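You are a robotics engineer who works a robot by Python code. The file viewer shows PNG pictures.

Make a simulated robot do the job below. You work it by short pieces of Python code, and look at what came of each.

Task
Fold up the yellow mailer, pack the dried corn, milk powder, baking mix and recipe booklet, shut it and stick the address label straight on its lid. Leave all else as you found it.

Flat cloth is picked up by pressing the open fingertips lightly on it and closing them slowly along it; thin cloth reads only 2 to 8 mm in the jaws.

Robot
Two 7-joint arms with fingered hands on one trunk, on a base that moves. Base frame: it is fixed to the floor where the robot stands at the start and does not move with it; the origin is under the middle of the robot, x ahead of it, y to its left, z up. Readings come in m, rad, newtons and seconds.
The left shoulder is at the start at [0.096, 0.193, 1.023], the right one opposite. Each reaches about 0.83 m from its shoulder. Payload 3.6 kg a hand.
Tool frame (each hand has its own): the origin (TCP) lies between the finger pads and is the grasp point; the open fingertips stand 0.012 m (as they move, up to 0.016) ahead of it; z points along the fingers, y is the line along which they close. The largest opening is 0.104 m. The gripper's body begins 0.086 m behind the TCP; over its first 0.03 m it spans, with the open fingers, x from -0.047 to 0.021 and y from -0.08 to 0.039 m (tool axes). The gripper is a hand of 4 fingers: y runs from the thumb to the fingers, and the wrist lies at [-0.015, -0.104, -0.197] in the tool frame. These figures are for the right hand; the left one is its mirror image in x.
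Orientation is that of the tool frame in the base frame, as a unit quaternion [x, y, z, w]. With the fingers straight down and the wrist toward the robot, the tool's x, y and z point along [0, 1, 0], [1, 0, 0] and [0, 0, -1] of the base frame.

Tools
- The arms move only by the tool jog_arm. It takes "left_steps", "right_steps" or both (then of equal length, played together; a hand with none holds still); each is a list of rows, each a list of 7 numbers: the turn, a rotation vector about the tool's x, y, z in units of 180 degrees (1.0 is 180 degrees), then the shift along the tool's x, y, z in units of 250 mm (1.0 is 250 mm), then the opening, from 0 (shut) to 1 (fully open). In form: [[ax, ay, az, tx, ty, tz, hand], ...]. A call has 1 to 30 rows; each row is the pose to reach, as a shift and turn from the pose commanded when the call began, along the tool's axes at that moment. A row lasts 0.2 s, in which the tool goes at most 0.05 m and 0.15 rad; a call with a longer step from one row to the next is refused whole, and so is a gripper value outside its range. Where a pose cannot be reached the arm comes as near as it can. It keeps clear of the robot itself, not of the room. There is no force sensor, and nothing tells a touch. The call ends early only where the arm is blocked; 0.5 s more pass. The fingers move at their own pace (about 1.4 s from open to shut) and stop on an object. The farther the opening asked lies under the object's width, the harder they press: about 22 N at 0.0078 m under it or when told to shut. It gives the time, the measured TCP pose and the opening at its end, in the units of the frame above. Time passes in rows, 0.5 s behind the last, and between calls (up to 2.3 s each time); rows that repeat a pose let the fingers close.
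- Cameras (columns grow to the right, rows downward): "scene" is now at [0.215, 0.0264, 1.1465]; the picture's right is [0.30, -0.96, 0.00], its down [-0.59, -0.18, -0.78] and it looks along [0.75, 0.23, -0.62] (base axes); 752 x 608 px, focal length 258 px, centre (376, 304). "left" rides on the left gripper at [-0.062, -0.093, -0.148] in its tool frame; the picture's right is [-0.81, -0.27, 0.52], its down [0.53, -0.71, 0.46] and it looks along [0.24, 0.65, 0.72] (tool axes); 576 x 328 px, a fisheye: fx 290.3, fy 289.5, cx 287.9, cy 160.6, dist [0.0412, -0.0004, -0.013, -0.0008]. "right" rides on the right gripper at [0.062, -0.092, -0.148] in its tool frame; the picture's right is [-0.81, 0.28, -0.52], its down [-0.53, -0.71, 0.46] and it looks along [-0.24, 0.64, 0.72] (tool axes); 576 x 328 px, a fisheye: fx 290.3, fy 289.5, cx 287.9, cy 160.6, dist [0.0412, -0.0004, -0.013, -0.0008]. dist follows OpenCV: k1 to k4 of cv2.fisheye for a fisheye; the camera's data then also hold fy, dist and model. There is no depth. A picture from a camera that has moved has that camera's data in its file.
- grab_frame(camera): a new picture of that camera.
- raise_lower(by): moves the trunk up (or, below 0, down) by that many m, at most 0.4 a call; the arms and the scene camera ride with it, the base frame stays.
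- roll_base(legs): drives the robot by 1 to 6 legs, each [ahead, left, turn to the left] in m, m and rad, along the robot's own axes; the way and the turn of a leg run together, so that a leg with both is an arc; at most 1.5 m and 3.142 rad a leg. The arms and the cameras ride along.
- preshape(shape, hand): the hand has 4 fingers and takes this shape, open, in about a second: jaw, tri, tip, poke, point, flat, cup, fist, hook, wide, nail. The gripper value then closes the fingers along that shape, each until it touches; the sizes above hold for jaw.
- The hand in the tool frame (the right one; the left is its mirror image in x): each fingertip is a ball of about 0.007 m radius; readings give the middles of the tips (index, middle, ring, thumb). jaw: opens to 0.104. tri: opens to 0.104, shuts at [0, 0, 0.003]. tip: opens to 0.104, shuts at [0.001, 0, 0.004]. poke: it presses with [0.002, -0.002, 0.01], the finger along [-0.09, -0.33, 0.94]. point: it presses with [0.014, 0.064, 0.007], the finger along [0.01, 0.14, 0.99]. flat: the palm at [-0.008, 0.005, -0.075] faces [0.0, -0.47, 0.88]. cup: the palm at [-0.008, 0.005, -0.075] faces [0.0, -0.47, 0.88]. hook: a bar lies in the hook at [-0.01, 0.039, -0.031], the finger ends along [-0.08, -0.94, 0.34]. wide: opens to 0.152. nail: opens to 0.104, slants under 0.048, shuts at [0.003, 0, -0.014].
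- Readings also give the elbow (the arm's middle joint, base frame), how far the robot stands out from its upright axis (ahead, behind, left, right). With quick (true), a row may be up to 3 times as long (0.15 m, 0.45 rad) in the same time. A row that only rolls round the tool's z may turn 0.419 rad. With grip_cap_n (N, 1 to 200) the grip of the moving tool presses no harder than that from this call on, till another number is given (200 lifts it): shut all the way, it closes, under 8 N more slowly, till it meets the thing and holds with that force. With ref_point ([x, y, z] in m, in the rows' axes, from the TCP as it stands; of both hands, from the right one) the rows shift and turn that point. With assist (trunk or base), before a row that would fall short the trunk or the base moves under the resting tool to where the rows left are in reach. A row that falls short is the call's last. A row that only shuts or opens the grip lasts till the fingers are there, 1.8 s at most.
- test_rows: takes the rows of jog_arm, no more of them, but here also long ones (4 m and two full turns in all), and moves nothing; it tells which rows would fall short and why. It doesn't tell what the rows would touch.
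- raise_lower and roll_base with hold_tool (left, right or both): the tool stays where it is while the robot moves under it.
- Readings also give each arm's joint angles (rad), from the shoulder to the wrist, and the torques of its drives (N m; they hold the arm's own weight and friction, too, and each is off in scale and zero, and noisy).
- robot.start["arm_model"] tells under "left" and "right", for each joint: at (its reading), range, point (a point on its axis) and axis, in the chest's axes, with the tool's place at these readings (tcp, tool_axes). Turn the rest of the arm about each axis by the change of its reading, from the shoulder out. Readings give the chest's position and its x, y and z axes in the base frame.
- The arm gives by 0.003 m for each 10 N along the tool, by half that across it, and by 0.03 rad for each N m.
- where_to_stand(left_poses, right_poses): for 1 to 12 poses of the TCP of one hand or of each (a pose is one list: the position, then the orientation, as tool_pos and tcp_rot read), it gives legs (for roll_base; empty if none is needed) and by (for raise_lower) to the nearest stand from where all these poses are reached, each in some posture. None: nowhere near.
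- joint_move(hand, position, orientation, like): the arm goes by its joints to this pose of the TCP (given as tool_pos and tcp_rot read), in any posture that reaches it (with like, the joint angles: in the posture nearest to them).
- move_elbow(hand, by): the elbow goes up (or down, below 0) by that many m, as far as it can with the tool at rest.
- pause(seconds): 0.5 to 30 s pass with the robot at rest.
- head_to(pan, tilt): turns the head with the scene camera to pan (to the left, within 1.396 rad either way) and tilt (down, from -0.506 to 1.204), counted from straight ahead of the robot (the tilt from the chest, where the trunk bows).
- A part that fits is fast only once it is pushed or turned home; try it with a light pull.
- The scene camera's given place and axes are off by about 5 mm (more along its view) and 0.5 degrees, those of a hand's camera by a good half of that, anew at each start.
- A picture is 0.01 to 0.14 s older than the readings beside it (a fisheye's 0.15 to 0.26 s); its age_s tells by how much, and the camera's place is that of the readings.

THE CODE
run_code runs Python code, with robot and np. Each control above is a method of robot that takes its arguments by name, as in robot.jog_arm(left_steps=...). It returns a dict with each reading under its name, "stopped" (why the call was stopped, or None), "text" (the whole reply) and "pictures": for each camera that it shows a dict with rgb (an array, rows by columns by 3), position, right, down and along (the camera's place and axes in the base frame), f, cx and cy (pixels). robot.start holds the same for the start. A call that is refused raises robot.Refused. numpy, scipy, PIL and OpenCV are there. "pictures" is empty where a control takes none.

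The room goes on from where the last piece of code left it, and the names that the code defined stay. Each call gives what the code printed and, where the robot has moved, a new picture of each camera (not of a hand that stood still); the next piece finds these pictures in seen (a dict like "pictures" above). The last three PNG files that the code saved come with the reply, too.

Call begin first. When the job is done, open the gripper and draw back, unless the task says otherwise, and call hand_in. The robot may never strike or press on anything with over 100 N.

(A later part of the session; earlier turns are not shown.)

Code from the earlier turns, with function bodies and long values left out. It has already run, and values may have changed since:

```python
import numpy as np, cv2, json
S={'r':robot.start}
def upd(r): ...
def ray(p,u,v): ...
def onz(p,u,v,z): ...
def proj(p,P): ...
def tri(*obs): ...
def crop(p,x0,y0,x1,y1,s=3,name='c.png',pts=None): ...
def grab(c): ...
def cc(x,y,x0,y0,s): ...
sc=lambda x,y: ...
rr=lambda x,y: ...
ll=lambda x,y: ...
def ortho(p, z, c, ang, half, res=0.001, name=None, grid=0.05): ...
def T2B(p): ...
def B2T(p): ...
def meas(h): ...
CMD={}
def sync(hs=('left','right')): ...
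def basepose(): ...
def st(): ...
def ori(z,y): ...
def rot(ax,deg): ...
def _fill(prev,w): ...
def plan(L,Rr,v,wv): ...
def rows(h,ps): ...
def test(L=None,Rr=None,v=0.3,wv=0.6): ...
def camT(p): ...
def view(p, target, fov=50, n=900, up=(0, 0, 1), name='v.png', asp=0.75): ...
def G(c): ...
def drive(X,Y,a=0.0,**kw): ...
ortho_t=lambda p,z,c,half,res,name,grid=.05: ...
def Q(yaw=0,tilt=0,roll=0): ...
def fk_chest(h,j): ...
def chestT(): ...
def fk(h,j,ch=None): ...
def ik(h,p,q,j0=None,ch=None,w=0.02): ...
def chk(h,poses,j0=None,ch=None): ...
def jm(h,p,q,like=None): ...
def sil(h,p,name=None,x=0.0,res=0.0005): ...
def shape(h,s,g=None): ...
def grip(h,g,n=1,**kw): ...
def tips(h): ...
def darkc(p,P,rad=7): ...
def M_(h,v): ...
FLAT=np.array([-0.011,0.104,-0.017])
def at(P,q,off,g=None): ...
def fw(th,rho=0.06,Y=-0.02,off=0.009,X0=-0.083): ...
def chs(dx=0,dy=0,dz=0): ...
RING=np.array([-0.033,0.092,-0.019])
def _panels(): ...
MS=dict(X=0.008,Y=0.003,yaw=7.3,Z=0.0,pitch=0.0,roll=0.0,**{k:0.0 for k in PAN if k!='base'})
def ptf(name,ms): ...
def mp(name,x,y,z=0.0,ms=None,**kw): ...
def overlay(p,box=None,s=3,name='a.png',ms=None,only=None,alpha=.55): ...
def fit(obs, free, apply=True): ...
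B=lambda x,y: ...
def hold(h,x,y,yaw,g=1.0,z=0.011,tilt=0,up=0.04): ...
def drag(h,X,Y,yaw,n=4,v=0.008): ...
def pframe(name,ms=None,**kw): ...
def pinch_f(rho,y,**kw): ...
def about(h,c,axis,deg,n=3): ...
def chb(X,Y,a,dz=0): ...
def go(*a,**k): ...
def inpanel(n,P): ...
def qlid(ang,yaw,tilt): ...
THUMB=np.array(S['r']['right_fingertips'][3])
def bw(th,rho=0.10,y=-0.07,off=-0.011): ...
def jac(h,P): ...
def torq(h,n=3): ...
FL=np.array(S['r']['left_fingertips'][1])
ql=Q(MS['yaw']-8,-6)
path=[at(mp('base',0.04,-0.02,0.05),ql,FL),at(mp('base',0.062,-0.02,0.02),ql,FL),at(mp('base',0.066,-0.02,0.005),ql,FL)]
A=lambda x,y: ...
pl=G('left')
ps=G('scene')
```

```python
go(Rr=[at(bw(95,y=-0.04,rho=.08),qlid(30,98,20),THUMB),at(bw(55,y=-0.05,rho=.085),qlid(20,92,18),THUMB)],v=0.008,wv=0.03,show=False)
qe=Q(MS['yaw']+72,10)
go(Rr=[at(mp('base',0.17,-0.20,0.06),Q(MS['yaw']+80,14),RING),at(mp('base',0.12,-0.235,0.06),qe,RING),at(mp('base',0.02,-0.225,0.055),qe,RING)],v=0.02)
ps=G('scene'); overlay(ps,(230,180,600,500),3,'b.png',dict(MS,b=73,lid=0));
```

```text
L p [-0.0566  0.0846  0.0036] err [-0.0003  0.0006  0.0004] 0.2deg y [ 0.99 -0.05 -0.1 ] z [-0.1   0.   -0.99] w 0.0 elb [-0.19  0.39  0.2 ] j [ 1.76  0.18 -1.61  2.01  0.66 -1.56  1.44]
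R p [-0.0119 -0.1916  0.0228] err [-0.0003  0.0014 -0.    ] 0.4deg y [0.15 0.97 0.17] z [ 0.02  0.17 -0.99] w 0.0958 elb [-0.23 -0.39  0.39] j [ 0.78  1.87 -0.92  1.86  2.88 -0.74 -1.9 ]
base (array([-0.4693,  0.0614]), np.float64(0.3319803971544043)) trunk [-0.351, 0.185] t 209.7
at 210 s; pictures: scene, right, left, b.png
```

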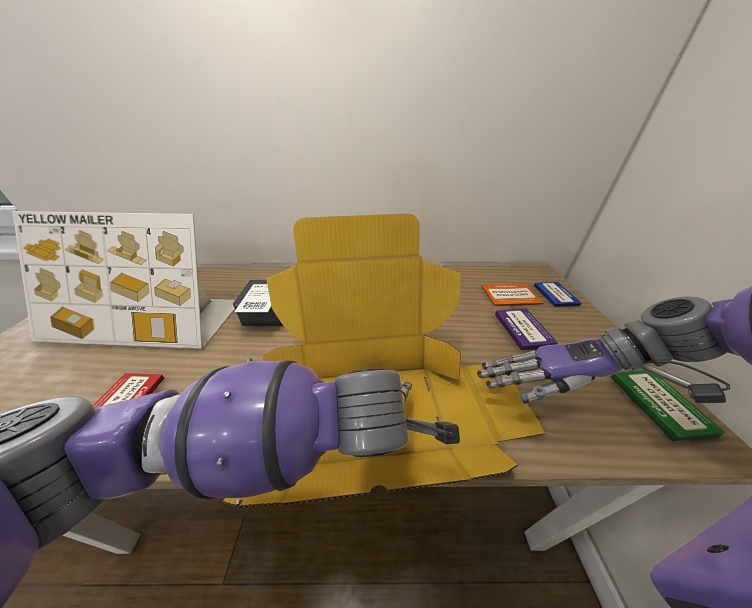

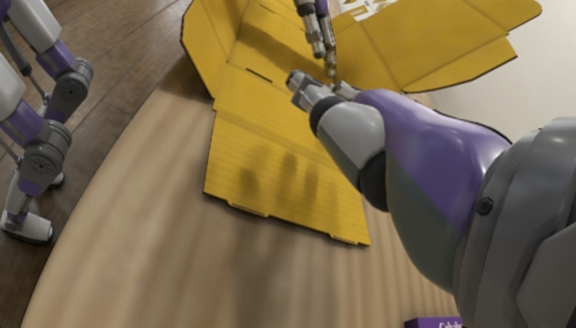

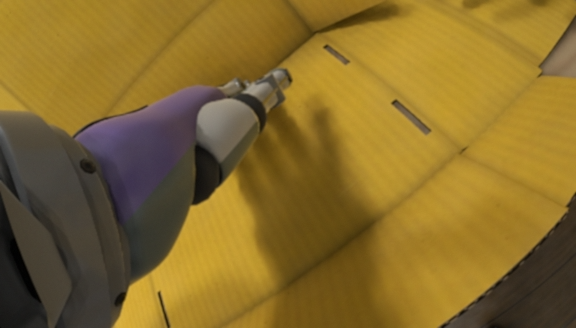

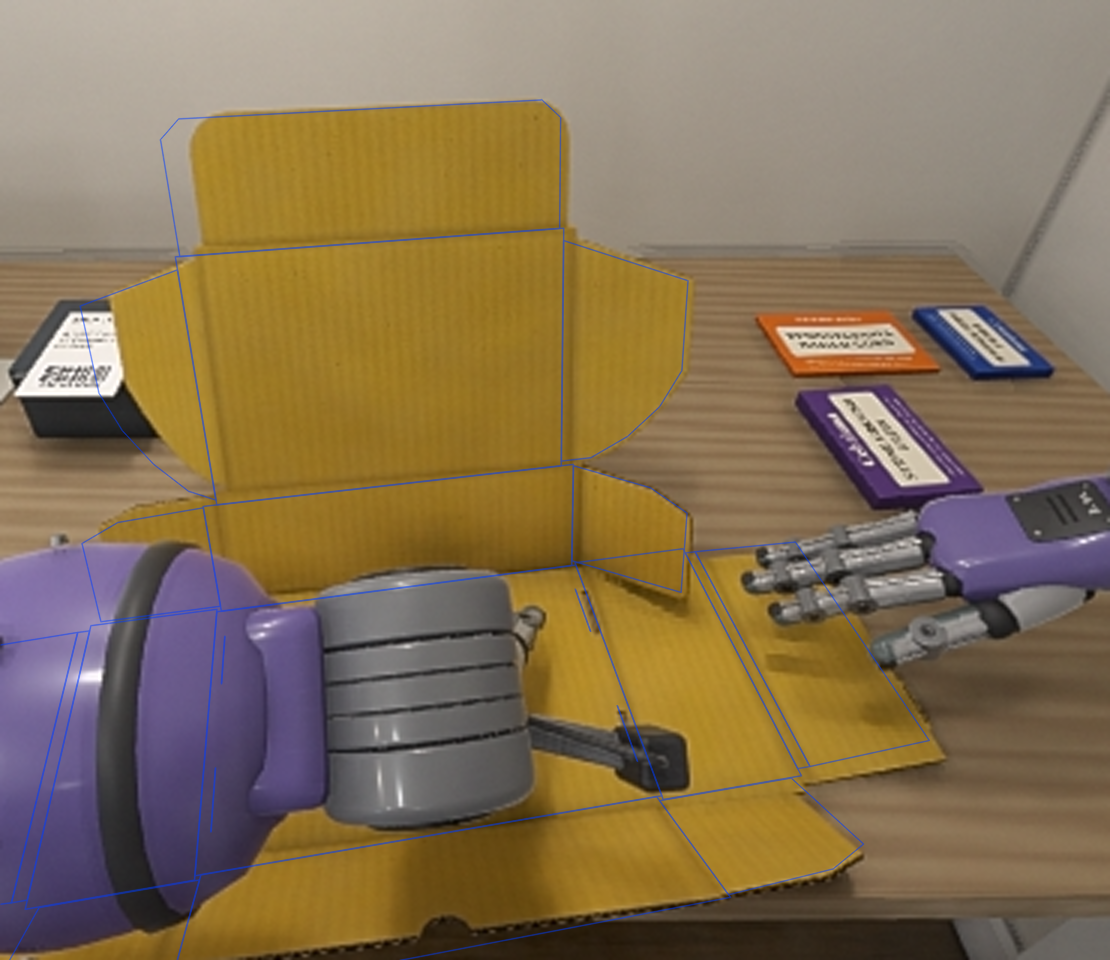

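```python
A=lambda x,y:(ps,*cc(x,y,230,180,3)); pl=G('left'); pr=G('right'); MS.update(b=72,lid=0)
fit([(*A(944,760),'iR',-.075,-.2905),(*A(796,543),'iR',.075,-.2905),(*A(590,612),'base',.043,-.1185),(*A(110,297),'dL',.289,.187),(*A(693,280),'dR',.289,-.187),(*A(198,121),'t',.39,.107),(*A(561,106),'t',.39,-.107),
 (*A(686,598),'ebR',.084,-.199),(*A(581,465),'b',.16,-.122),(*A(862,855),'efR',-.144,-.199),(*A(447,925),'f',-.158,0),(pl,337,55,'base',.043,-.1185),(pl,411,117,'base',-.043,-.1185),(pr,204,194,'iR',-.075,-.2905),(pr,369,245,'iR',.075,-.2905)],['X','Y','yaw','f','ebR','dR','dL','b','lid'])
r=upd(robot.move_elbow(hand='right',by=-0.12)); st()
def ear(n,e,r=0.058,h=0.04,off=0.009):
    sx=1 if n[1]=='b' else -1; sy=1 if n[2]=='L' else -1
    return mp(n,sx*(.08+h),sy*(.122+r),off,**{n:e})
qe=Q(MS['yaw']+66,8)
path=[at(ear('ebR',e,h=.045),qe,RING) for e in(60,40,20,0,-14,-27)]
print([w[0].round(3) for w in path]); 
go(L=[(CMD['left'][0]+[0,0,-0.003],)],show=False)
go(Rr=[at(ear('ebR',62,r=.085,h=.045),qe,RING)]+path,v=0.008)
ps=G('scene'); overlay(ps,(330,230,600,480),4,'b.png',dict(MS,ebR=-27));
```

```text
{'X': -0.018, 'Y': 0.1081, 'yaw': 6.1934, 'f': 40.7378, 'ebR': 39.628, 'dR': 27.2001, 'dL': -29.7607, 'b': 72.0167, 'lid': -4.3092} res [-2.9  0.5  3.6  3.6 -1.4  0.6 -0.2 -0.7 -0.9 -0.4 -2.7  0.5 -1.1  0.9  0.2  0.1 -0.3  0.8 -1.3 -0.7 -2.   0.7 -1.1 -2.6  2.1 -2.8 -0.2  0.7 -1.9
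 -0.6]
L p [-0.0568  0.0846  0.0033] err [-0.0004  0.0006  0.0001] 0.2deg y [ 0.99 -0.05 -0.1 ] z [-0.1   0.   -0.99] w 0.0 elb [-0.19  0.39  0.2 ] j [ 1.75  0.18 -1.61  2.01  0.66 -1.55  1.44]
R p [-0.0114 -0.1918  0.0214] err [ 0.0002  0.0012 -0.0014] 0.4deg y [0.15 0.97 0.17] z [ 0.02  0.17 -0.99] w 0.0958 elb [-0.29 -0.4   0.27] j [ 2.59  1.89 -2.28  1.86  2.17 -1.05 -1.36]
base (array([-0.4693,  0.0614]), np.float64(0.3319803971544043)) trunk [-0.351, 0.185] t 212.5
[array([-0.019, -0.104,  0.031]), array([-0.008, -0.12 ,  0.027]), array([ 0.009, -0.131,  0.022]), array([ 0.028, -0.136,  0.016]), array([ 0.041, -0.135,  0.012]), array([ 0.053, -0.131,  0.008])]
L p [-0.0559  0.083  -0.0013] err [ 0.0004 -0.001  -0.0015] 0.2deg y [ 0.99 -0.05 -0.1 ] z [-0.1   0.   -0.99] w 0.0 elb [-0.19  0.39  0.2 ] j [ 1.74  0.19 -1.62  2.    0.65 -1.55  1.44]
R p [ 0.0529 -0.1288  0.0088] err [-0.0005  0.0019  0.0008] 0.1deg y [0.3  0.94 0.14] z [ 0.04  0.13 -0.99] w 0.0958 elb [-0.21 -0.39  0.31] j [ 2.4   1.58 -2.27  1.83  2.24 -0.65 -1.17]
base (array([-0.4693,  0.0614]), np.float64(0.3319803971544043)) trunk [-0.351, 0.185] t 219.1
at 219 s; pictures: scene, right, left, b.png
```

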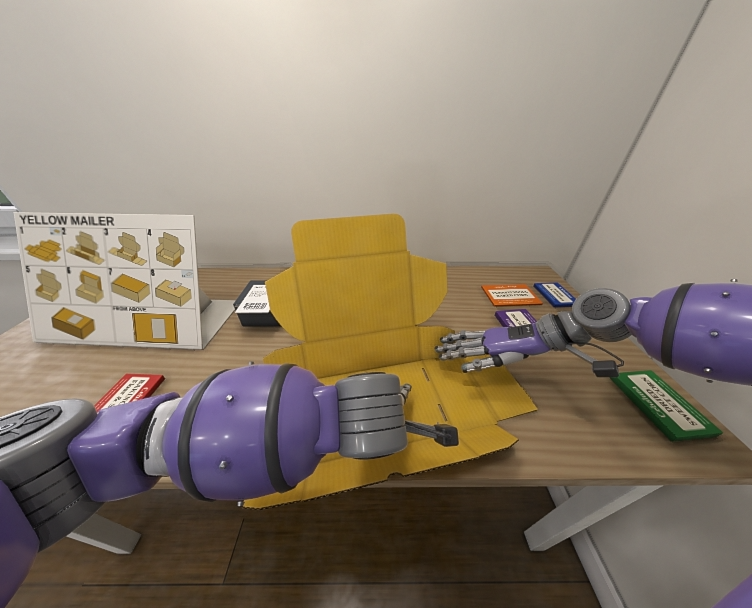

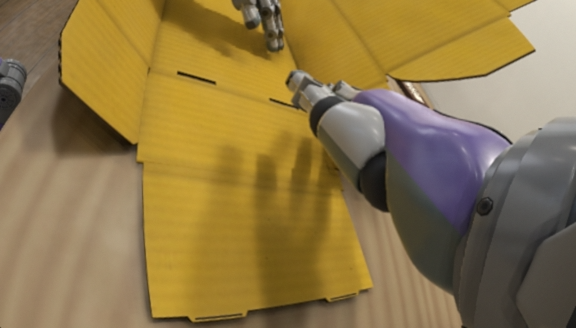

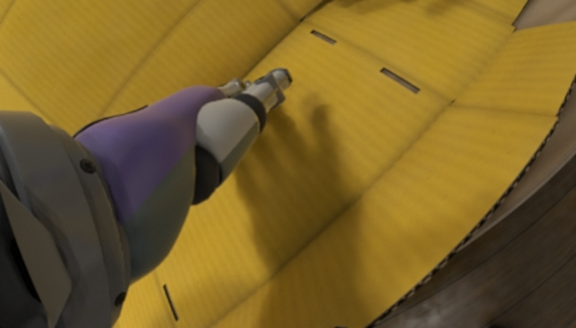

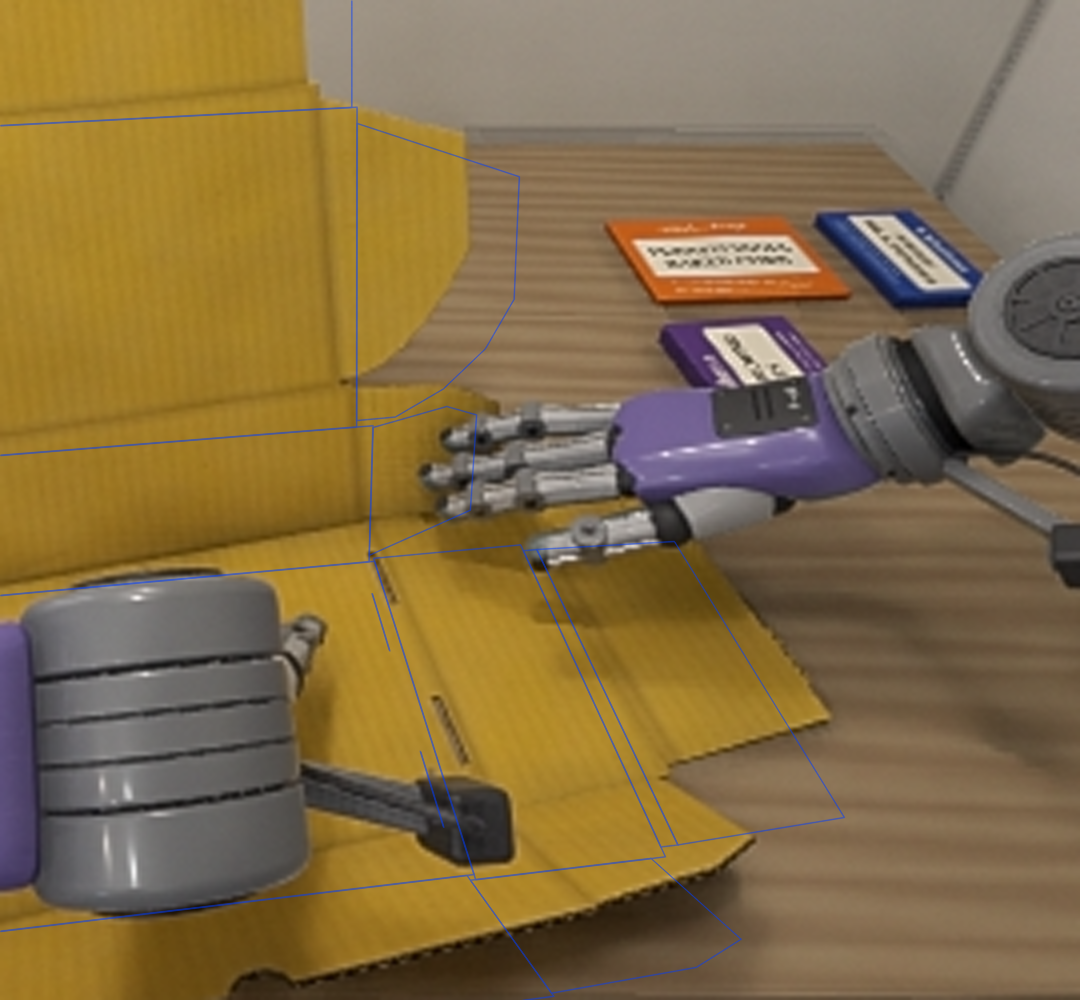

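```python
p,q,g=CMD['right']
go(Rr=[(p+[-0.04,-0.01,0.005],),(p+[-0.04,-0.08,0.03],)],v=0.015)
ps=G('scene'); pl=G('left'); crop(ps,230,180,600,540,3,'b.png'); print(tips('left'))
```

```text
L p [-0.0559  0.0832 -0.0013] err [ 0.0004 -0.0008 -0.0015] 0.2deg y [ 0.99 -0.05 -0.1 ] z [-0.1   0.   -0.99] w 0.0 elb [-0.19  0.39  0.2 ] j [ 1.74  0.19 -1.62  2.    0.64 -1.54  1.44]
R p [ 0.0105 -0.211   0.0383] err [-0.0029 -0.0002  0.0003] 0.1deg y [0.3  0.94 0.14] z [ 0.04  0.13 -0.99] w 0.0958 elb [-0.29 -0.41  0.29] j [ 2.36  1.86 -2.08  1.84  2.19 -0.94 -1.25]
base (array([-0.4693,  0.0614]), np.float64(0.3319803971544043)) trunk [-0.352, 0.184] t 221.1
[[0.0421 0.0666 0.0137]
 [0.0517 0.0889 0.0075]
 [0.0459 0.1103 0.0121]
 [0.0033 0.0406 0.0392]]
at 221 s; pictures: scene, right, b.png
```

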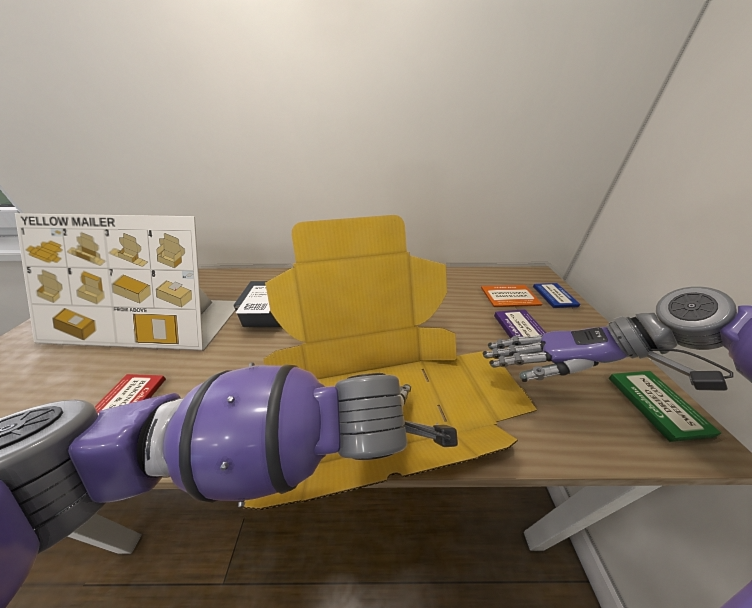

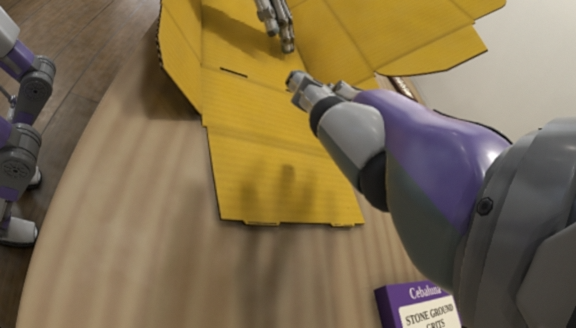

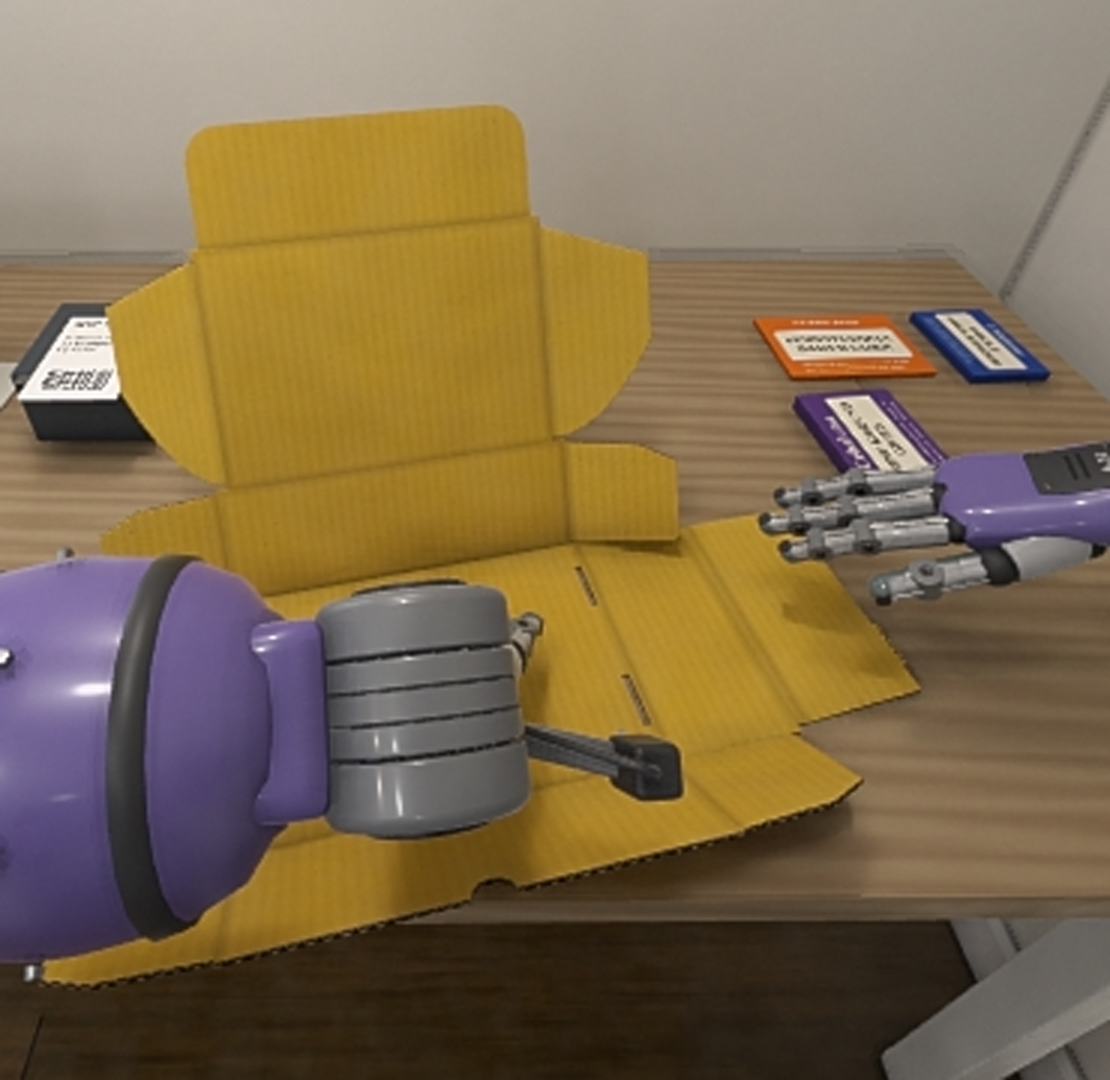

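```python
A=lambda x,y:(ps,*cc(x,y,230,180,3)); pr=G('right')
fit([(*A(920,689),'iR',-.075,-.2905),(*A(586,586),'base',.043,-.1185),(*A(636,699),'base',-.043,-.1185),(*A(105,310),'dL',.289,.187),(*A(648,253),'dR',.289,-.187),(*A(192,134),'t',.39,.107),(*A(515,110),'t',.39,-.107),
 (*A(679,540),'ebR',.084,-.199),(*A(557,440),'b',.16,-.118),(*A(863,781),'efR',-.144,-.199),(*A(494,886),'f',-.158,0),(pr,220,219,'iR',-.075,-.2905),(pr,363,224,'iR',.075,-.2905),(pr,233,72,'base',-.043,-.1185)],['X','Y','yaw','f','ebR','dR','dL','b','lid'])
qs=qlid(20,86,10)
pR=[at(mp('base',0.06,-0.25,0.07),qlid(5,78,10),RING),at(mp('base',0.20,-0.22,0.05),qlid(10,82,10),RING),at(mp('base',0.125,-0.14,0.022),qs,THUMB),at(mp('base',0.115,-0.04,0.02),qs,THUMB),at(mp('base',0.097,-0.04,0.02),qs,THUMB)]
chk('right',pR)
RINGL=np.array(S['r']['left_fingertips'][2]); qf=Q(MS['yaw']-55,15)
def fwall(th,rho=0.06,y=-0.03,off=-0.011): return mp('f',-.08-rho,y,off,f=th)
pL=[(CMD['left'][0]+[-0.02,0,0.08],),at(mp('base',-0.08,0.0,0.14),Q(-20,5),RINGL),at(mp('base',-0.18,-0.02,0.07),qf,RINGL),at(mp('base',-0.18,-0.02,0.02),qf,RINGL),at(fwall(30),qf,RINGL)]
chk('left',pL[1:]+[at(fwall(t),qf,RINGL) for t in(80,120)])
```

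```text
{'X': -0.0031, 'Y': 0.096, 'yaw': 11.671, 'f': 40.0532, 'ebR': 32.9941, 'dR': 24.6982, 'dL': -19.4161, 'b': 56.5167, 'lid': 5.589} res [-0.5  1.4  0.5  0.   0.4  0.  -0.2 -1.1 -0.1  0.   0.6  1.1  1.4  1.2  1.   0.3  0.4 -0.3  0.5 -0.4  0.6  0.1  1.4 -0.6 -1.5 -1.7  0.5  0.6]
r [ 0.076 -0.223  0.034] e 0.0000 0.0 j [ 2.27  1.53 -2.11  1.39  2.57 -1.14 -1.82] marg 0.29 elb [-0.19 -0.38  0.31] wr [ 0.08 -0.36  0.21]
r [ 0.216 -0.167  0.011] e 0.0002 0.1 j [ 1.91  0.89 -1.91  0.46  2.84 -1.39 -2.09] marg 0.02 elb [-0.06 -0.24  0.27] wr [ 0.21 -0.31  0.18]
r [ 0.211 -0.054 -0.016] e 0.0000 0.0 j [ 1.93  0.97 -1.89  1.01  2.79 -0.9  -2.11] marg 0.07 elb [-0.07 -0.26  0.27] wr [ 0.18 -0.2   0.15]
r [ 0.181  0.042 -0.018] e 0.0000 0.0 j [ 2.    0.91 -1.97  1.28  2.73 -0.61 -1.94] marg 0.14 elb [-0.06 -0.25  0.28] wr [ 0.15 -0.1   0.15]
r [ 0.163  0.038 -0.018] e 0.0000 0.0 j [ 2.02  0.96 -1.99  1.39  2.7  -0.56 -1.92] marg 0.16 elb [-0.07 -0.26  0.29] wr [ 0.14 -0.11  0.15]
l [-0.183  0.083  0.11 ] e 0.0184 5.1 j [ 1.89  0.16 -1.5   2.5   0.79 -1.81  1.5 ] marg 0.01 elb [-0.17  0.38  0.25] wr [-0.26  0.12  0.31]
l [-0.262  0.078  0.024] e 0.0579 7.3 j [ 1.55  0.6  -1.99  2.5  -0.06 -0.95  1.15] marg 0.01 elb [-0.3   0.49  0.16] wr [-0.31  0.2   0.14]
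l [-0.262  0.078 -0.026] e 0.0236 2.1 j [ 1.39  0.62 -2.07  2.5  -0.33 -1.08  1.16] marg 0.01 elb [-0.33  0.48  0.13] wr [-0.35  0.19  0.11]
l [-0.218  0.077 -0.025] e 0.0034 0.3 j [ 1.52  0.58 -1.99  2.5  -0.13 -1.09  1.15] marg 0.01 elb [-0.3   0.48  0.16] wr [-0.32  0.19  0.14]
l [-0.183  0.084  0.011] e 0.0069 0.9 j [ 1.68  0.59 -1.9   2.5   0.11 -1.03  1.14] marg 0.01 elb [-0.27  0.49  0.2 ] wr [-0.28  0.2   0.17]
l [-0.142  0.093  0.012] e 0.0000 0.0 j [ 1.75  0.6  -1.87  2.43  0.2  -0.94  1.12] marg 0.09 elb [-0.27  0.49  0.22] wr [-0.24  0.21  0.18]
at 221 s; pictures: none, as the robot has not moved
```

```python
overlay(pr,(150,0,576,260),3,'a.png')
j=chk('right',pR,[1.3,.8,-.45,1.2,1.8,-1.2,-1.6])
r=upd(robot.move_elbow(hand='right',by=-0.15)); st()
```

```text
r [ 0.076 -0.223  0.034] e 0.0000 0.0 j [ 0.9   1.52 -0.67  1.39  2.48 -1.18 -1.76] marg 0.39 elb [-0.2  -0.38  0.3 ] wr [ 0.08 -0.36  0.21]
r [ 0.216 -0.167  0.011] e 0.0002 0.1 j [ 1.65  0.87 -0.94  0.46  2.07 -1.51 -1.95] marg 0.43 elb [-0.07 -0.24  0.24] wr [ 0.21 -0.31  0.18]
r [ 0.211 -0.054 -0.016] e 0.0000 0.0 j [ 1.43  0.92 -0.92  1.01  2.08 -1.11 -1.83] marg 0.78 elb [-0.09 -0.26  0.2 ] wr [ 0.18 -0.2   0.15]
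r [ 0.181  0.042 -0.018] e 0.0000 0.0 j [ 1.42  0.87 -1.    1.28  1.94 -0.89 -1.55] marg 0.92 elb [-0.09 -0.25  0.19] wr [ 0.15 -0.1   0.15]
r [ 0.163  0.038 -0.018] e 0.0000 0.0 j [ 1.39  0.93 -1.    1.39  1.93 -0.85 -1.51] marg 0.93 elb [-0.1  -0.27  0.2 ] wr [ 0.14 -0.11  0.15]
L p [-0.0558  0.0832 -0.0013] err [ 0.0006 -0.0008 -0.0015] 0.2deg y [ 0.99 -0.05 -0.1 ] z [-0.1   0.   -0.99] w 0.0 elb [-0.19  0.39  0.2 ] j [ 1.74  0.19 -1.62  2.    0.65 -1.54  1.44]
R p [ 0.0118 -0.2108  0.0382] err [-0.0016  0.      0.0002] 0.3deg y [0.31 0.94 0.14] z [ 0.04  0.13 -0.99] w 0.0958 elb [-0.3  -0.39  0.21] j [ 2.96  2.03 -2.4   1.84  1.91 -1.21 -1.09]
base (array([-0.4693,  0.0614]), np.float64(0.3319803971544043)) trunk [-0.352, 0.184] t 222.7
at 223 s; pictures: scene, a.png
```

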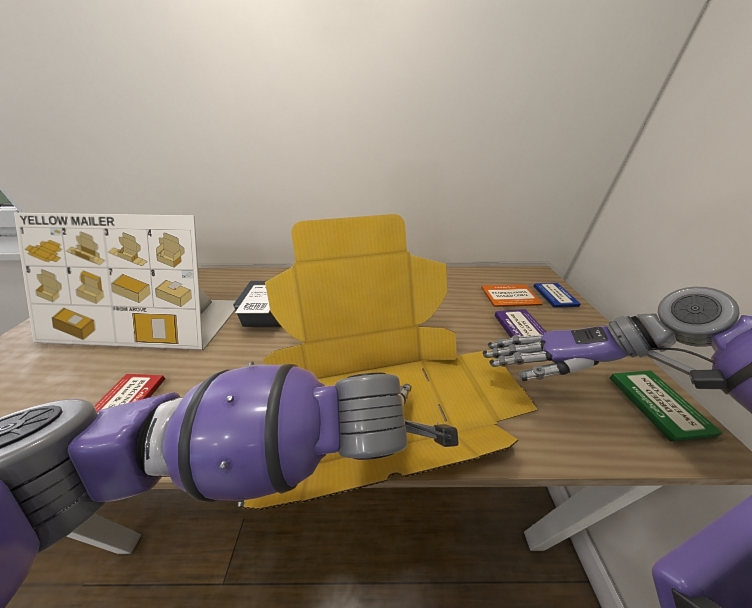

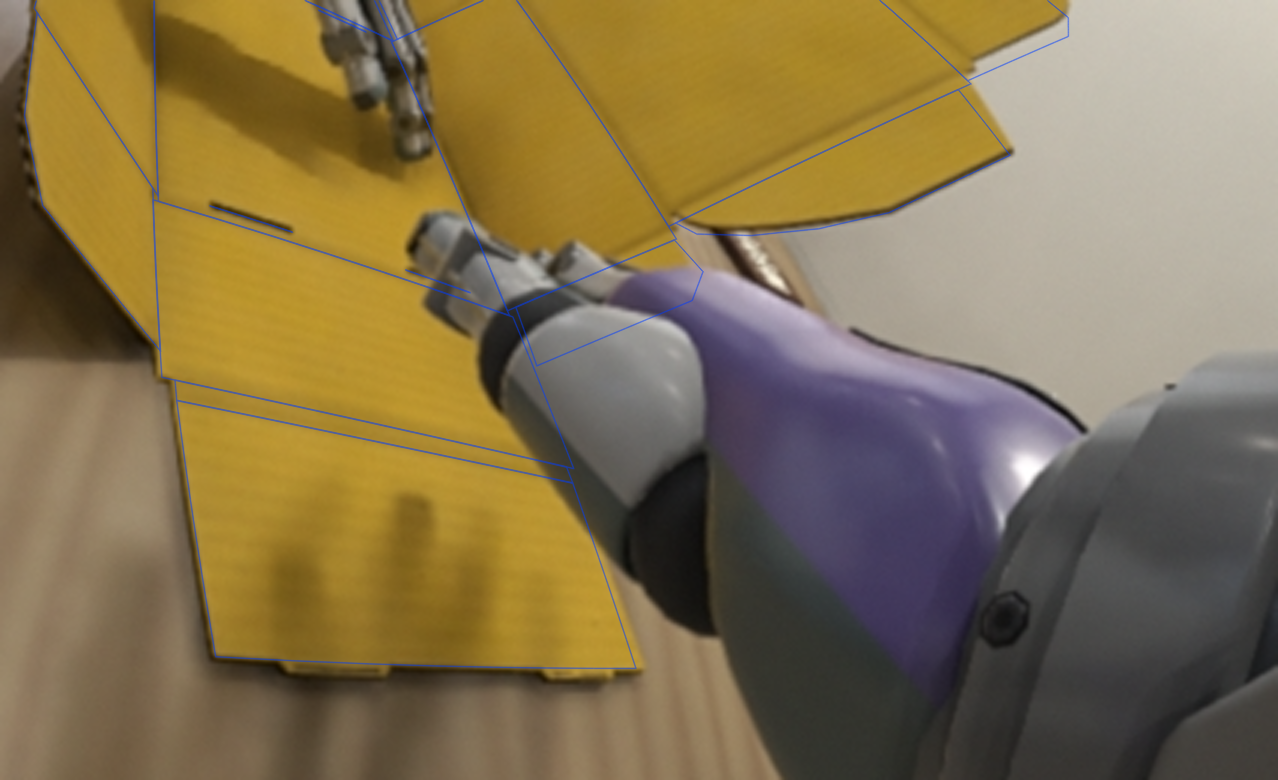

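```python
go(Rr=[(CMD['right'][0]+[0.02,0,0.12],)],show=False)
w=at(mp('base',0.15,-0.26,0.16),qlid(5,78,10),RING)
j=chk('right',[w],[1.5,.9,-.5,1.0,1.9,-1.3,-1.6]); jm('right',w[0],w[1],j)
qs=qlid(20,84,10)
pR=[at(mp('base',0.195,-0.225,0.045),qlid(10,78,10),RING),at(mp('base',0.135,-0.16,0.02),qs,THUMB),at(mp('base',0.125,-0.04,0.02),qs,THUMB),at(mp('base',0.107,-0.04,0.02),qs,THUMB)]
r=test(Rr=pR)
go(Rr=pR,v=0.02)
```

```text
r [ 0.166 -0.215  0.124] e 0.0000 0.0 j [ 1.49  1.15 -0.54  0.96  1.95 -1.67 -1.5 ] marg 0.33 elb [-0.12 -0.32  0.25] wr [ 0.17 -0.35  0.3 ]
L p [-0.0559  0.0833 -0.0013] err [ 0.0005 -0.0008 -0.0015] 0.2deg y [ 0.99 -0.05 -0.1 ] z [-0.1   0.   -0.99] w 0.0 elb [-0.19  0.39  0.2 ] j [ 1.75  0.19 -1.62  2.01  0.65 -1.55  1.44]
R p [ 0.167  -0.2134  0.124 ] err [0. 0. 0.] 0.0deg y [-0.01  0.98  0.19] z [ 0.09  0.19 -0.98] w 0.0958 elb [-0.12 -0.32  0.26] j [ 1.51  1.16 -0.58  0.96  1.98 -1.66 -1.51]
base (array([-0.4693,  0.0614]), np.float64(0.3319803971544043)) trunk [-0.352, 0.184] t 226.7
every row is in reach
right fingertips at the last pose, as now bent (base frame): [[0.725, 0.183, 0.821], [0.732, 0.207, 0.826], [0.752, 0.216, 0.837], [0.736, 0.131, 0.825]]
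L p [-0.056   0.0831 -0.0014] err [ 0.0004 -0.0009 -0.0016] 0.2deg y [ 0.99 -0.05 -0.1 ] z [-0.1   0.   -0.99] w 0.0 elb [-0.19  0.39  0.2 ] j [ 1.74  0.19 -1.62  2.    0.65 -1.54  1.44]
R p [ 0.1709  0.0381 -0.0179] err [-0.0005 -0.0006  0.0003] 0.4deg y [-0.16  0.97  0.2 ] z [ 0.31  0.24 -0.92] w 0.0958 elb [-0.11 -0.25  0.16] j [ 1.22  0.82 -0.67  1.37  1.72 -0.99 -1.44]
base (array([-0.4693,  0.0614]), np.float64(0.3319803971544043)) trunk [-0.352, 0.184] t 231.4
at 231 s; pictures: scene, right
```

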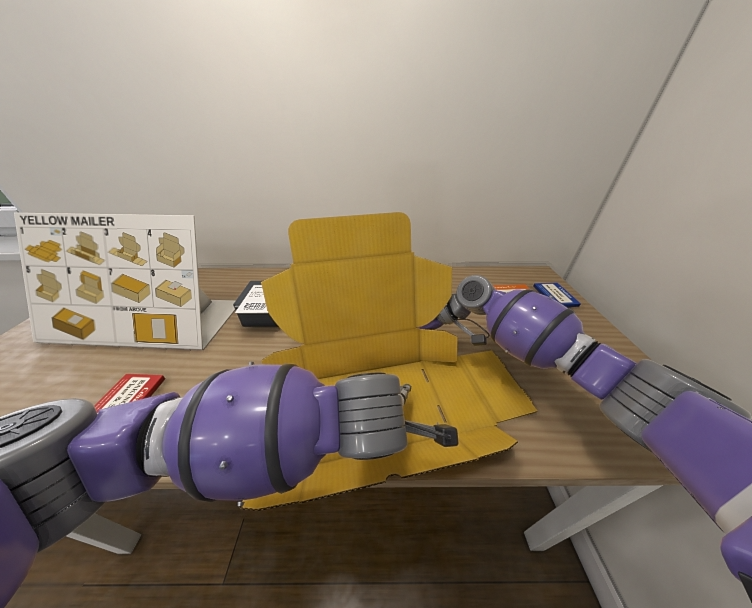

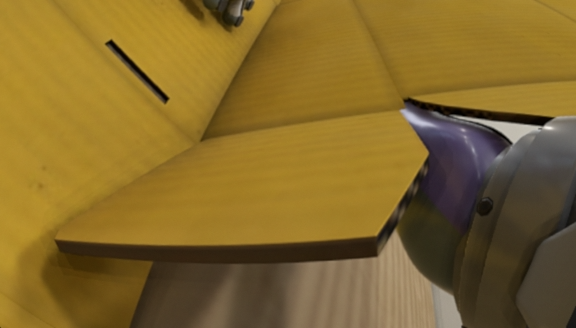

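```python
go(L=[(CMD['left'][0]+[-0.02,0,0.07],)],show=False)
keep=dict(CMD)
drive(-0.55,0.065,0.332,hold_tool='right'); print(keep['right'][0])
CMD['right']=(meas('right')[0],keep['right'][1],keep['right'][2])
qf=Q(MS['yaw']-60,15)
pL=[at(mp('base',-0.12,0.0,0.12),Q(-30,8),RINGL),at(mp('base',-0.175,-0.02,0.07),qf,RINGL),at(mp('base',-0.175,-0.03,0.02),qf,RINGL),at(fwall(30),qf,RINGL)]
chk('left',pL+[at(fwall(t),qf,RINGL) for t in(80,120)]); r=test(L=pL)
```

```text
L p [-0.1588  0.0903  0.0678] err [0. 0. 0.] 0.0deg y [ 0.99 -0.05 -0.1 ] z [-0.1   0.   -0.99] w 0.0 elb [-0.26  0.4   0.23] j [ 1.84  0.18 -1.5   2.15  0.8  -1.7   1.48]
R p [ 0.1724  0.0399 -0.0177] err [0. 0. 0.] 0.0deg y [-0.16  0.97  0.2 ] z [ 0.31  0.24 -0.92] w 0.0958 elb [-0.14 -0.17  0.18] j [ 1.5   0.59 -0.66  0.76  1.72 -1.17 -1.74]
base (array([-0.5474,  0.0609]), np.float64(0.3279803971544043)) trunk [-0.352, 0.184] t 234.6
[ 0.1714  0.0388 -0.0182]
l [-0.218  0.091  0.085] e 0.0026 0.6 j [ 1.84  0.4  -1.59  2.5   0.59 -1.43  1.24] marg 0.01 elb [-0.29  0.45  0.24] wr [-0.32  0.17  0.27]
l [-0.253  0.086  0.024] e 0.0028 0.5 j [ 1.7   0.61 -1.81  2.5   0.27 -0.96  0.99] marg 0.01 elb [-0.35  0.5   0.2 ] wr [-0.34  0.21  0.19]
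l [-0.251  0.077 -0.026] e 0.0000 0.0 j [ 1.57  0.58 -1.86  2.39  0.11 -0.91  0.99] marg 0.12 elb [-0.37  0.49  0.17] wr [-0.34  0.2   0.14]
l [-0.215  0.084 -0.025] e 0.0000 0.0 j [ 1.65  0.58 -1.84  2.3   0.21 -0.8   0.96] marg 0.22 elb [-0.35  0.49  0.19] wr [-0.3   0.21  0.14]
l [-0.179  0.092  0.011] e 0.0000 0.0 j [ 1.8   0.57 -1.81  2.26  0.4  -0.75  0.94] marg 0.25 elb [-0.33  0.49  0.23] wr [-0.27  0.21  0.17]
l [-0.138  0.1    0.012] e 0.0000 0.0 j [ 1.87  0.54 -1.83  2.13  0.52 -0.63  0.88] marg 0.38 elb [-0.32  0.49  0.24] wr [-0.23  0.22  0.18]
left hand would fall short: row 2 (row 2: joint 4 at its end (1 is at the shoulder); short by 0.072 m and 0.349 rad; another posture of the arm reaches the last pose; with assist the robot looks for a place from which the rows are in reach)
left fingertips at the last pose, as now bent (base frame): [[0.577, -0.104, 0.826], [0.591, -0.082, 0.823], [0.584, -0.061, 0.825], [0.531, -0.127, 0.837]]
at 235 s; pictures: scene, left
```

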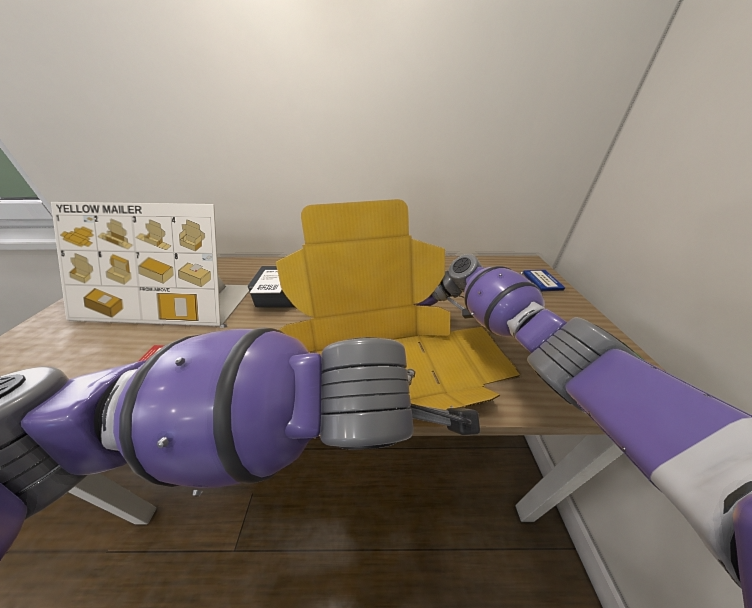

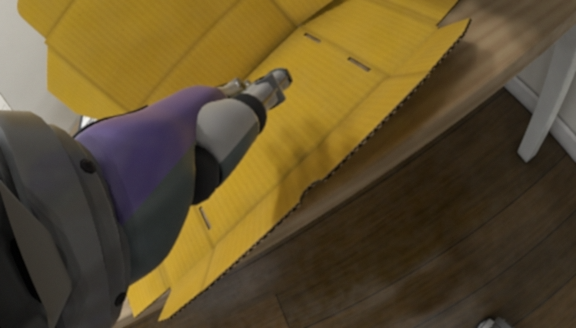

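```python
qf=Q(MS['yaw']-72,15)
pL=[at(mp('base',-0.04,-0.02,0.11),Q(-40,8),RINGL),at(mp('base',-0.10,-0.03,0.10),qf,RINGL),at(mp('base',-0.165,-0.035,0.07),qf,RINGL),at(mp('base',-0.165,-0.035,0.02),qf,RINGL),at(fwall(30),qf,RINGL)]
chk('left',pL); r=test(L=pL,v=0.05,wv=.15)
go(L=pL,v=0.02)
```

```text
l [-0.131  0.105  0.075] e 0.0000 0.0 j [ 1.86  0.49 -1.54  2.19  0.8  -1.03  0.8 ] marg 0.33 elb [-0.31  0.48  0.25] wr [-0.22  0.2   0.26]
l [-0.167  0.108  0.054] e 0.0000 0.0 j [ 1.86  0.65 -1.66  2.2   0.98 -0.61  0.35] marg 0.31 elb [-0.35  0.51  0.25] wr [-0.23  0.25  0.22]
l [-0.229  0.09   0.024] e 0.0000 0.0 j [ 1.65  0.67 -1.65  2.37  0.66 -0.75  0.5 ] marg 0.14 elb [-0.37  0.51  0.2 ] wr [-0.29  0.23  0.19]
l [-0.229  0.09  -0.026] e 0.0000 0.0 j [ 1.54  0.66 -1.69  2.27  0.55 -0.66  0.46] marg 0.24 elb [-0.38  0.5   0.17] wr [-0.29  0.23  0.14]
l [-0.203  0.1   -0.025] e 0.0000 0.0 j [ 1.62  0.66 -1.72  2.19  0.66 -0.58  0.41] marg 0.32 elb [-0.37  0.5   0.19] wr [-0.27  0.24  0.14]
every row is in reach
left fingertips at the last pose, as now bent (base frame): [[0.569, -0.102, 0.826], [0.586, -0.083, 0.823], [0.584, -0.061, 0.825], [0.519, -0.115, 0.837]]
L p [-0.2034  0.0989 -0.0249] err [ 0.     -0.0015  0.0005] 0.2deg y [ 0.48 -0.84  0.26] z [ 0.13 -0.22 -0.97] w 0.0 elb [-0.37  0.5   0.19] j [ 1.61  0.66 -1.71  2.2   0.66 -0.59  0.41]
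R p [ 0.1726  0.0398 -0.018 ] err [ 0.0002 -0.0001 -0.0003] 0.4deg y [-0.16  0.97  0.2 ] z [ 0.31  0.24 -0.92] w 0.0958 elb [-0.14 -0.17  0.18] j [ 1.5   0.59 -0.66  0.76  1.72 -1.17 -1.74]
base (array([-0.5473,  0.0609]), np.float64(0.3279803971544043)) trunk [-0.352, 0.184] t 238.8
at 239 s; pictures: scene, left
```

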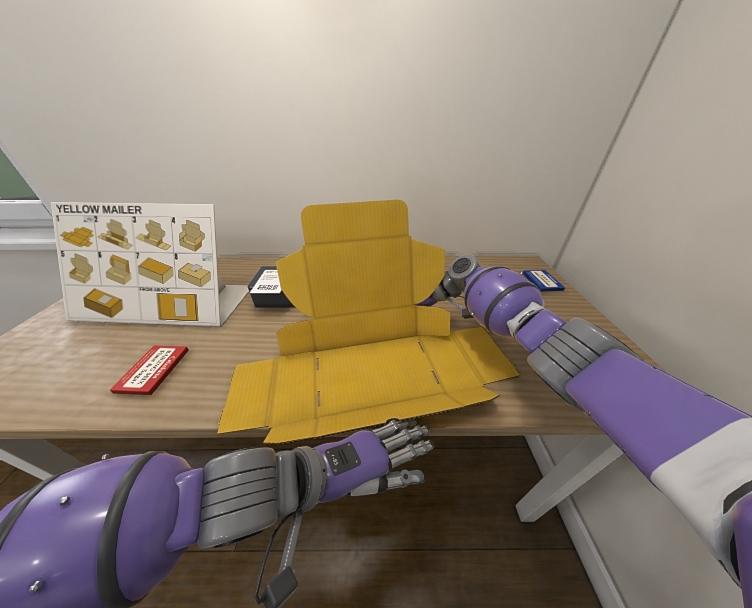

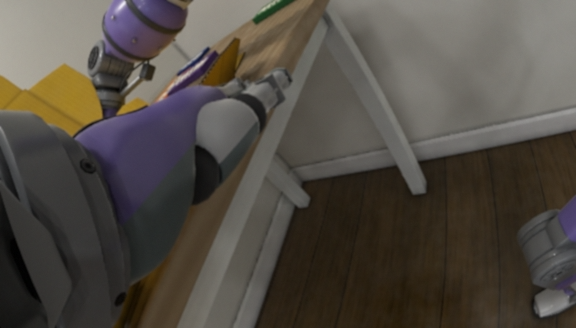

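```python
go(L=[at(fwall(t),qf,RINGL) for t in(45,60,72,85)],v=0.008)
ps=G('scene'); overlay(ps,(190,180,560,470),3,'b.png',dict(MS,f=85,b=66));
```

```text
L p [-0.1632  0.1095  0.0147] err [-0.0002  0.0006  0.0018] 0.2deg y [ 0.48 -0.84  0.26] z [ 0.13 -0.22 -0.97] w 0.0 elb [-0.35  0.5   0.23] j [ 1.81  0.63 -1.73  2.13  0.91 -0.54  0.33]
R p [ 0.1727  0.0399 -0.0177] err [0.0003 0.     0.    ] 0.4deg y [-0.16  0.97  0.2 ] z [ 0.31  0.24 -0.92] w 0.0958 elb [-0.14 -0.17  0.18] j [ 1.5   0.59 -0.66  0.76  1.72 -1.17 -1.74]
base (array([-0.5473,  0.0609]), np.float64(0.3279803971544043)) trunk [-0.352, 0.184] t 240.9
at 241 s; pictures: scene, left, b.png
```

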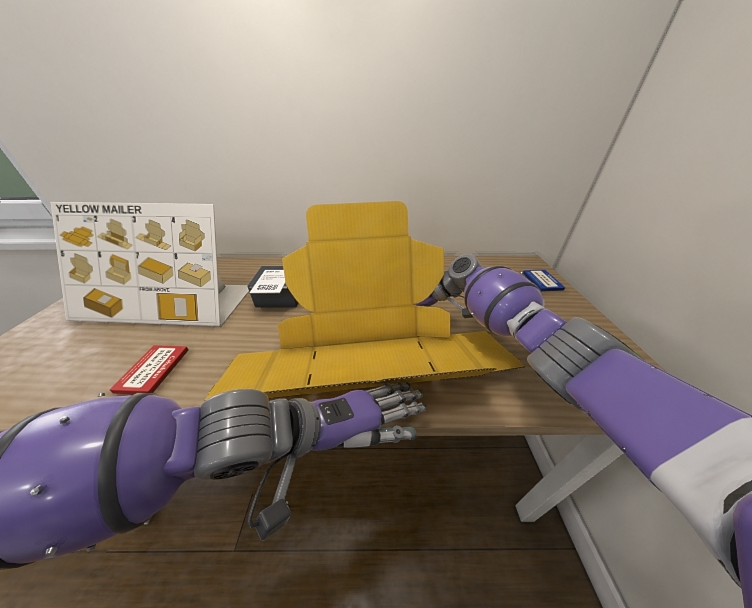

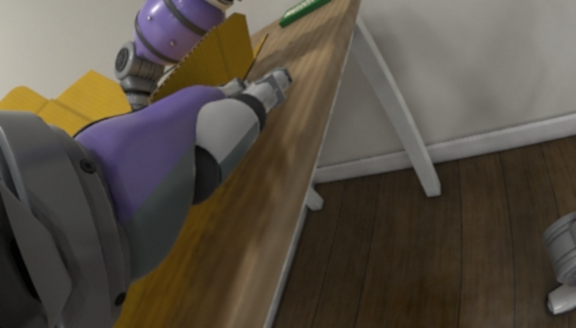

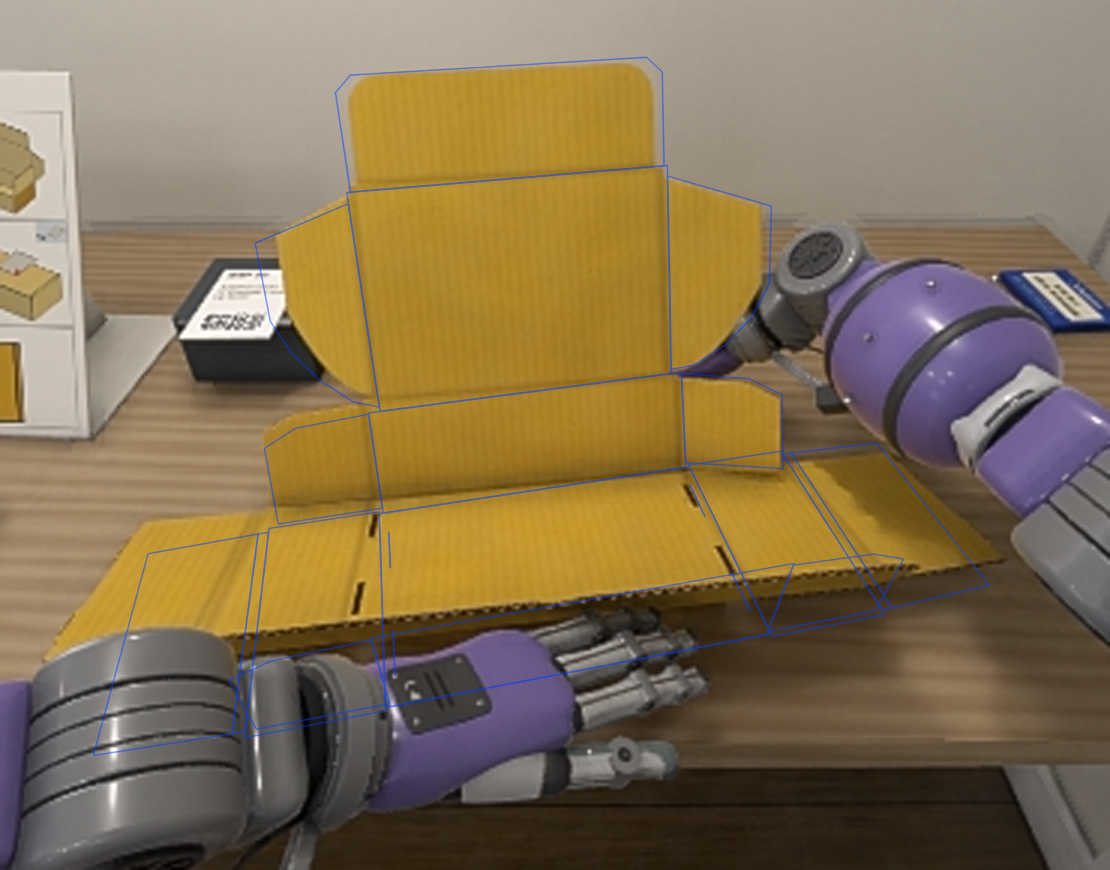

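```python
go(L=[at(fwall(t),qf,RINGL) for t in(72,60,45,30)]+[at(mp('base',-0.175,-0.035,0.02),qf,RINGL),at(mp('base',-0.175,-0.035,0.07),qf,RINGL),at(mp('base',-0.12,-0.035,0.14),Q(-40,15),RINGL)],v=0.012,show=False)
go(L=[(mp('base',-0.15,-0.03,0.14),Q(MS['yaw'],35))],show=False); shape('left','jaw',0.45)
ps=G('scene'); pl=G('left'); overlay(ps,(190,180,560,470),3,'a.png',dict(MS,b=66)); overlay(pl,None,2,'b.png',dict(MS,b=66)); st()
```

```text
L p [-0.1448  0.036   0.1429] err [-0.0009 -0.0003  0.0004] 0.2deg y [0.8  0.16 0.57] z [ 0.56  0.11 -0.82] w 0.0464 elb [-0.33  0.25  0.08] j [ 1.19 -0.19 -1.45  2.17 -0.69 -2.01  0.96]
R p [ 0.1725  0.0398 -0.0178] err [ 0.0001 -0.0001 -0.0001] 0.3deg y [-0.16  0.97  0.2 ] z [ 0.31  0.24 -0.92] w 0.0958 elb [-0.14 -0.17  0.18] j [ 1.5   0.59 -0.66  0.76  1.72 -1.17 -1.74]
base (array([-0.5473,  0.0609]), np.float64(0.3279803971544043)) trunk [-0.352, 0.184] t 251.0
at 251 s; pictures: scene, left, a.png, b.png
```

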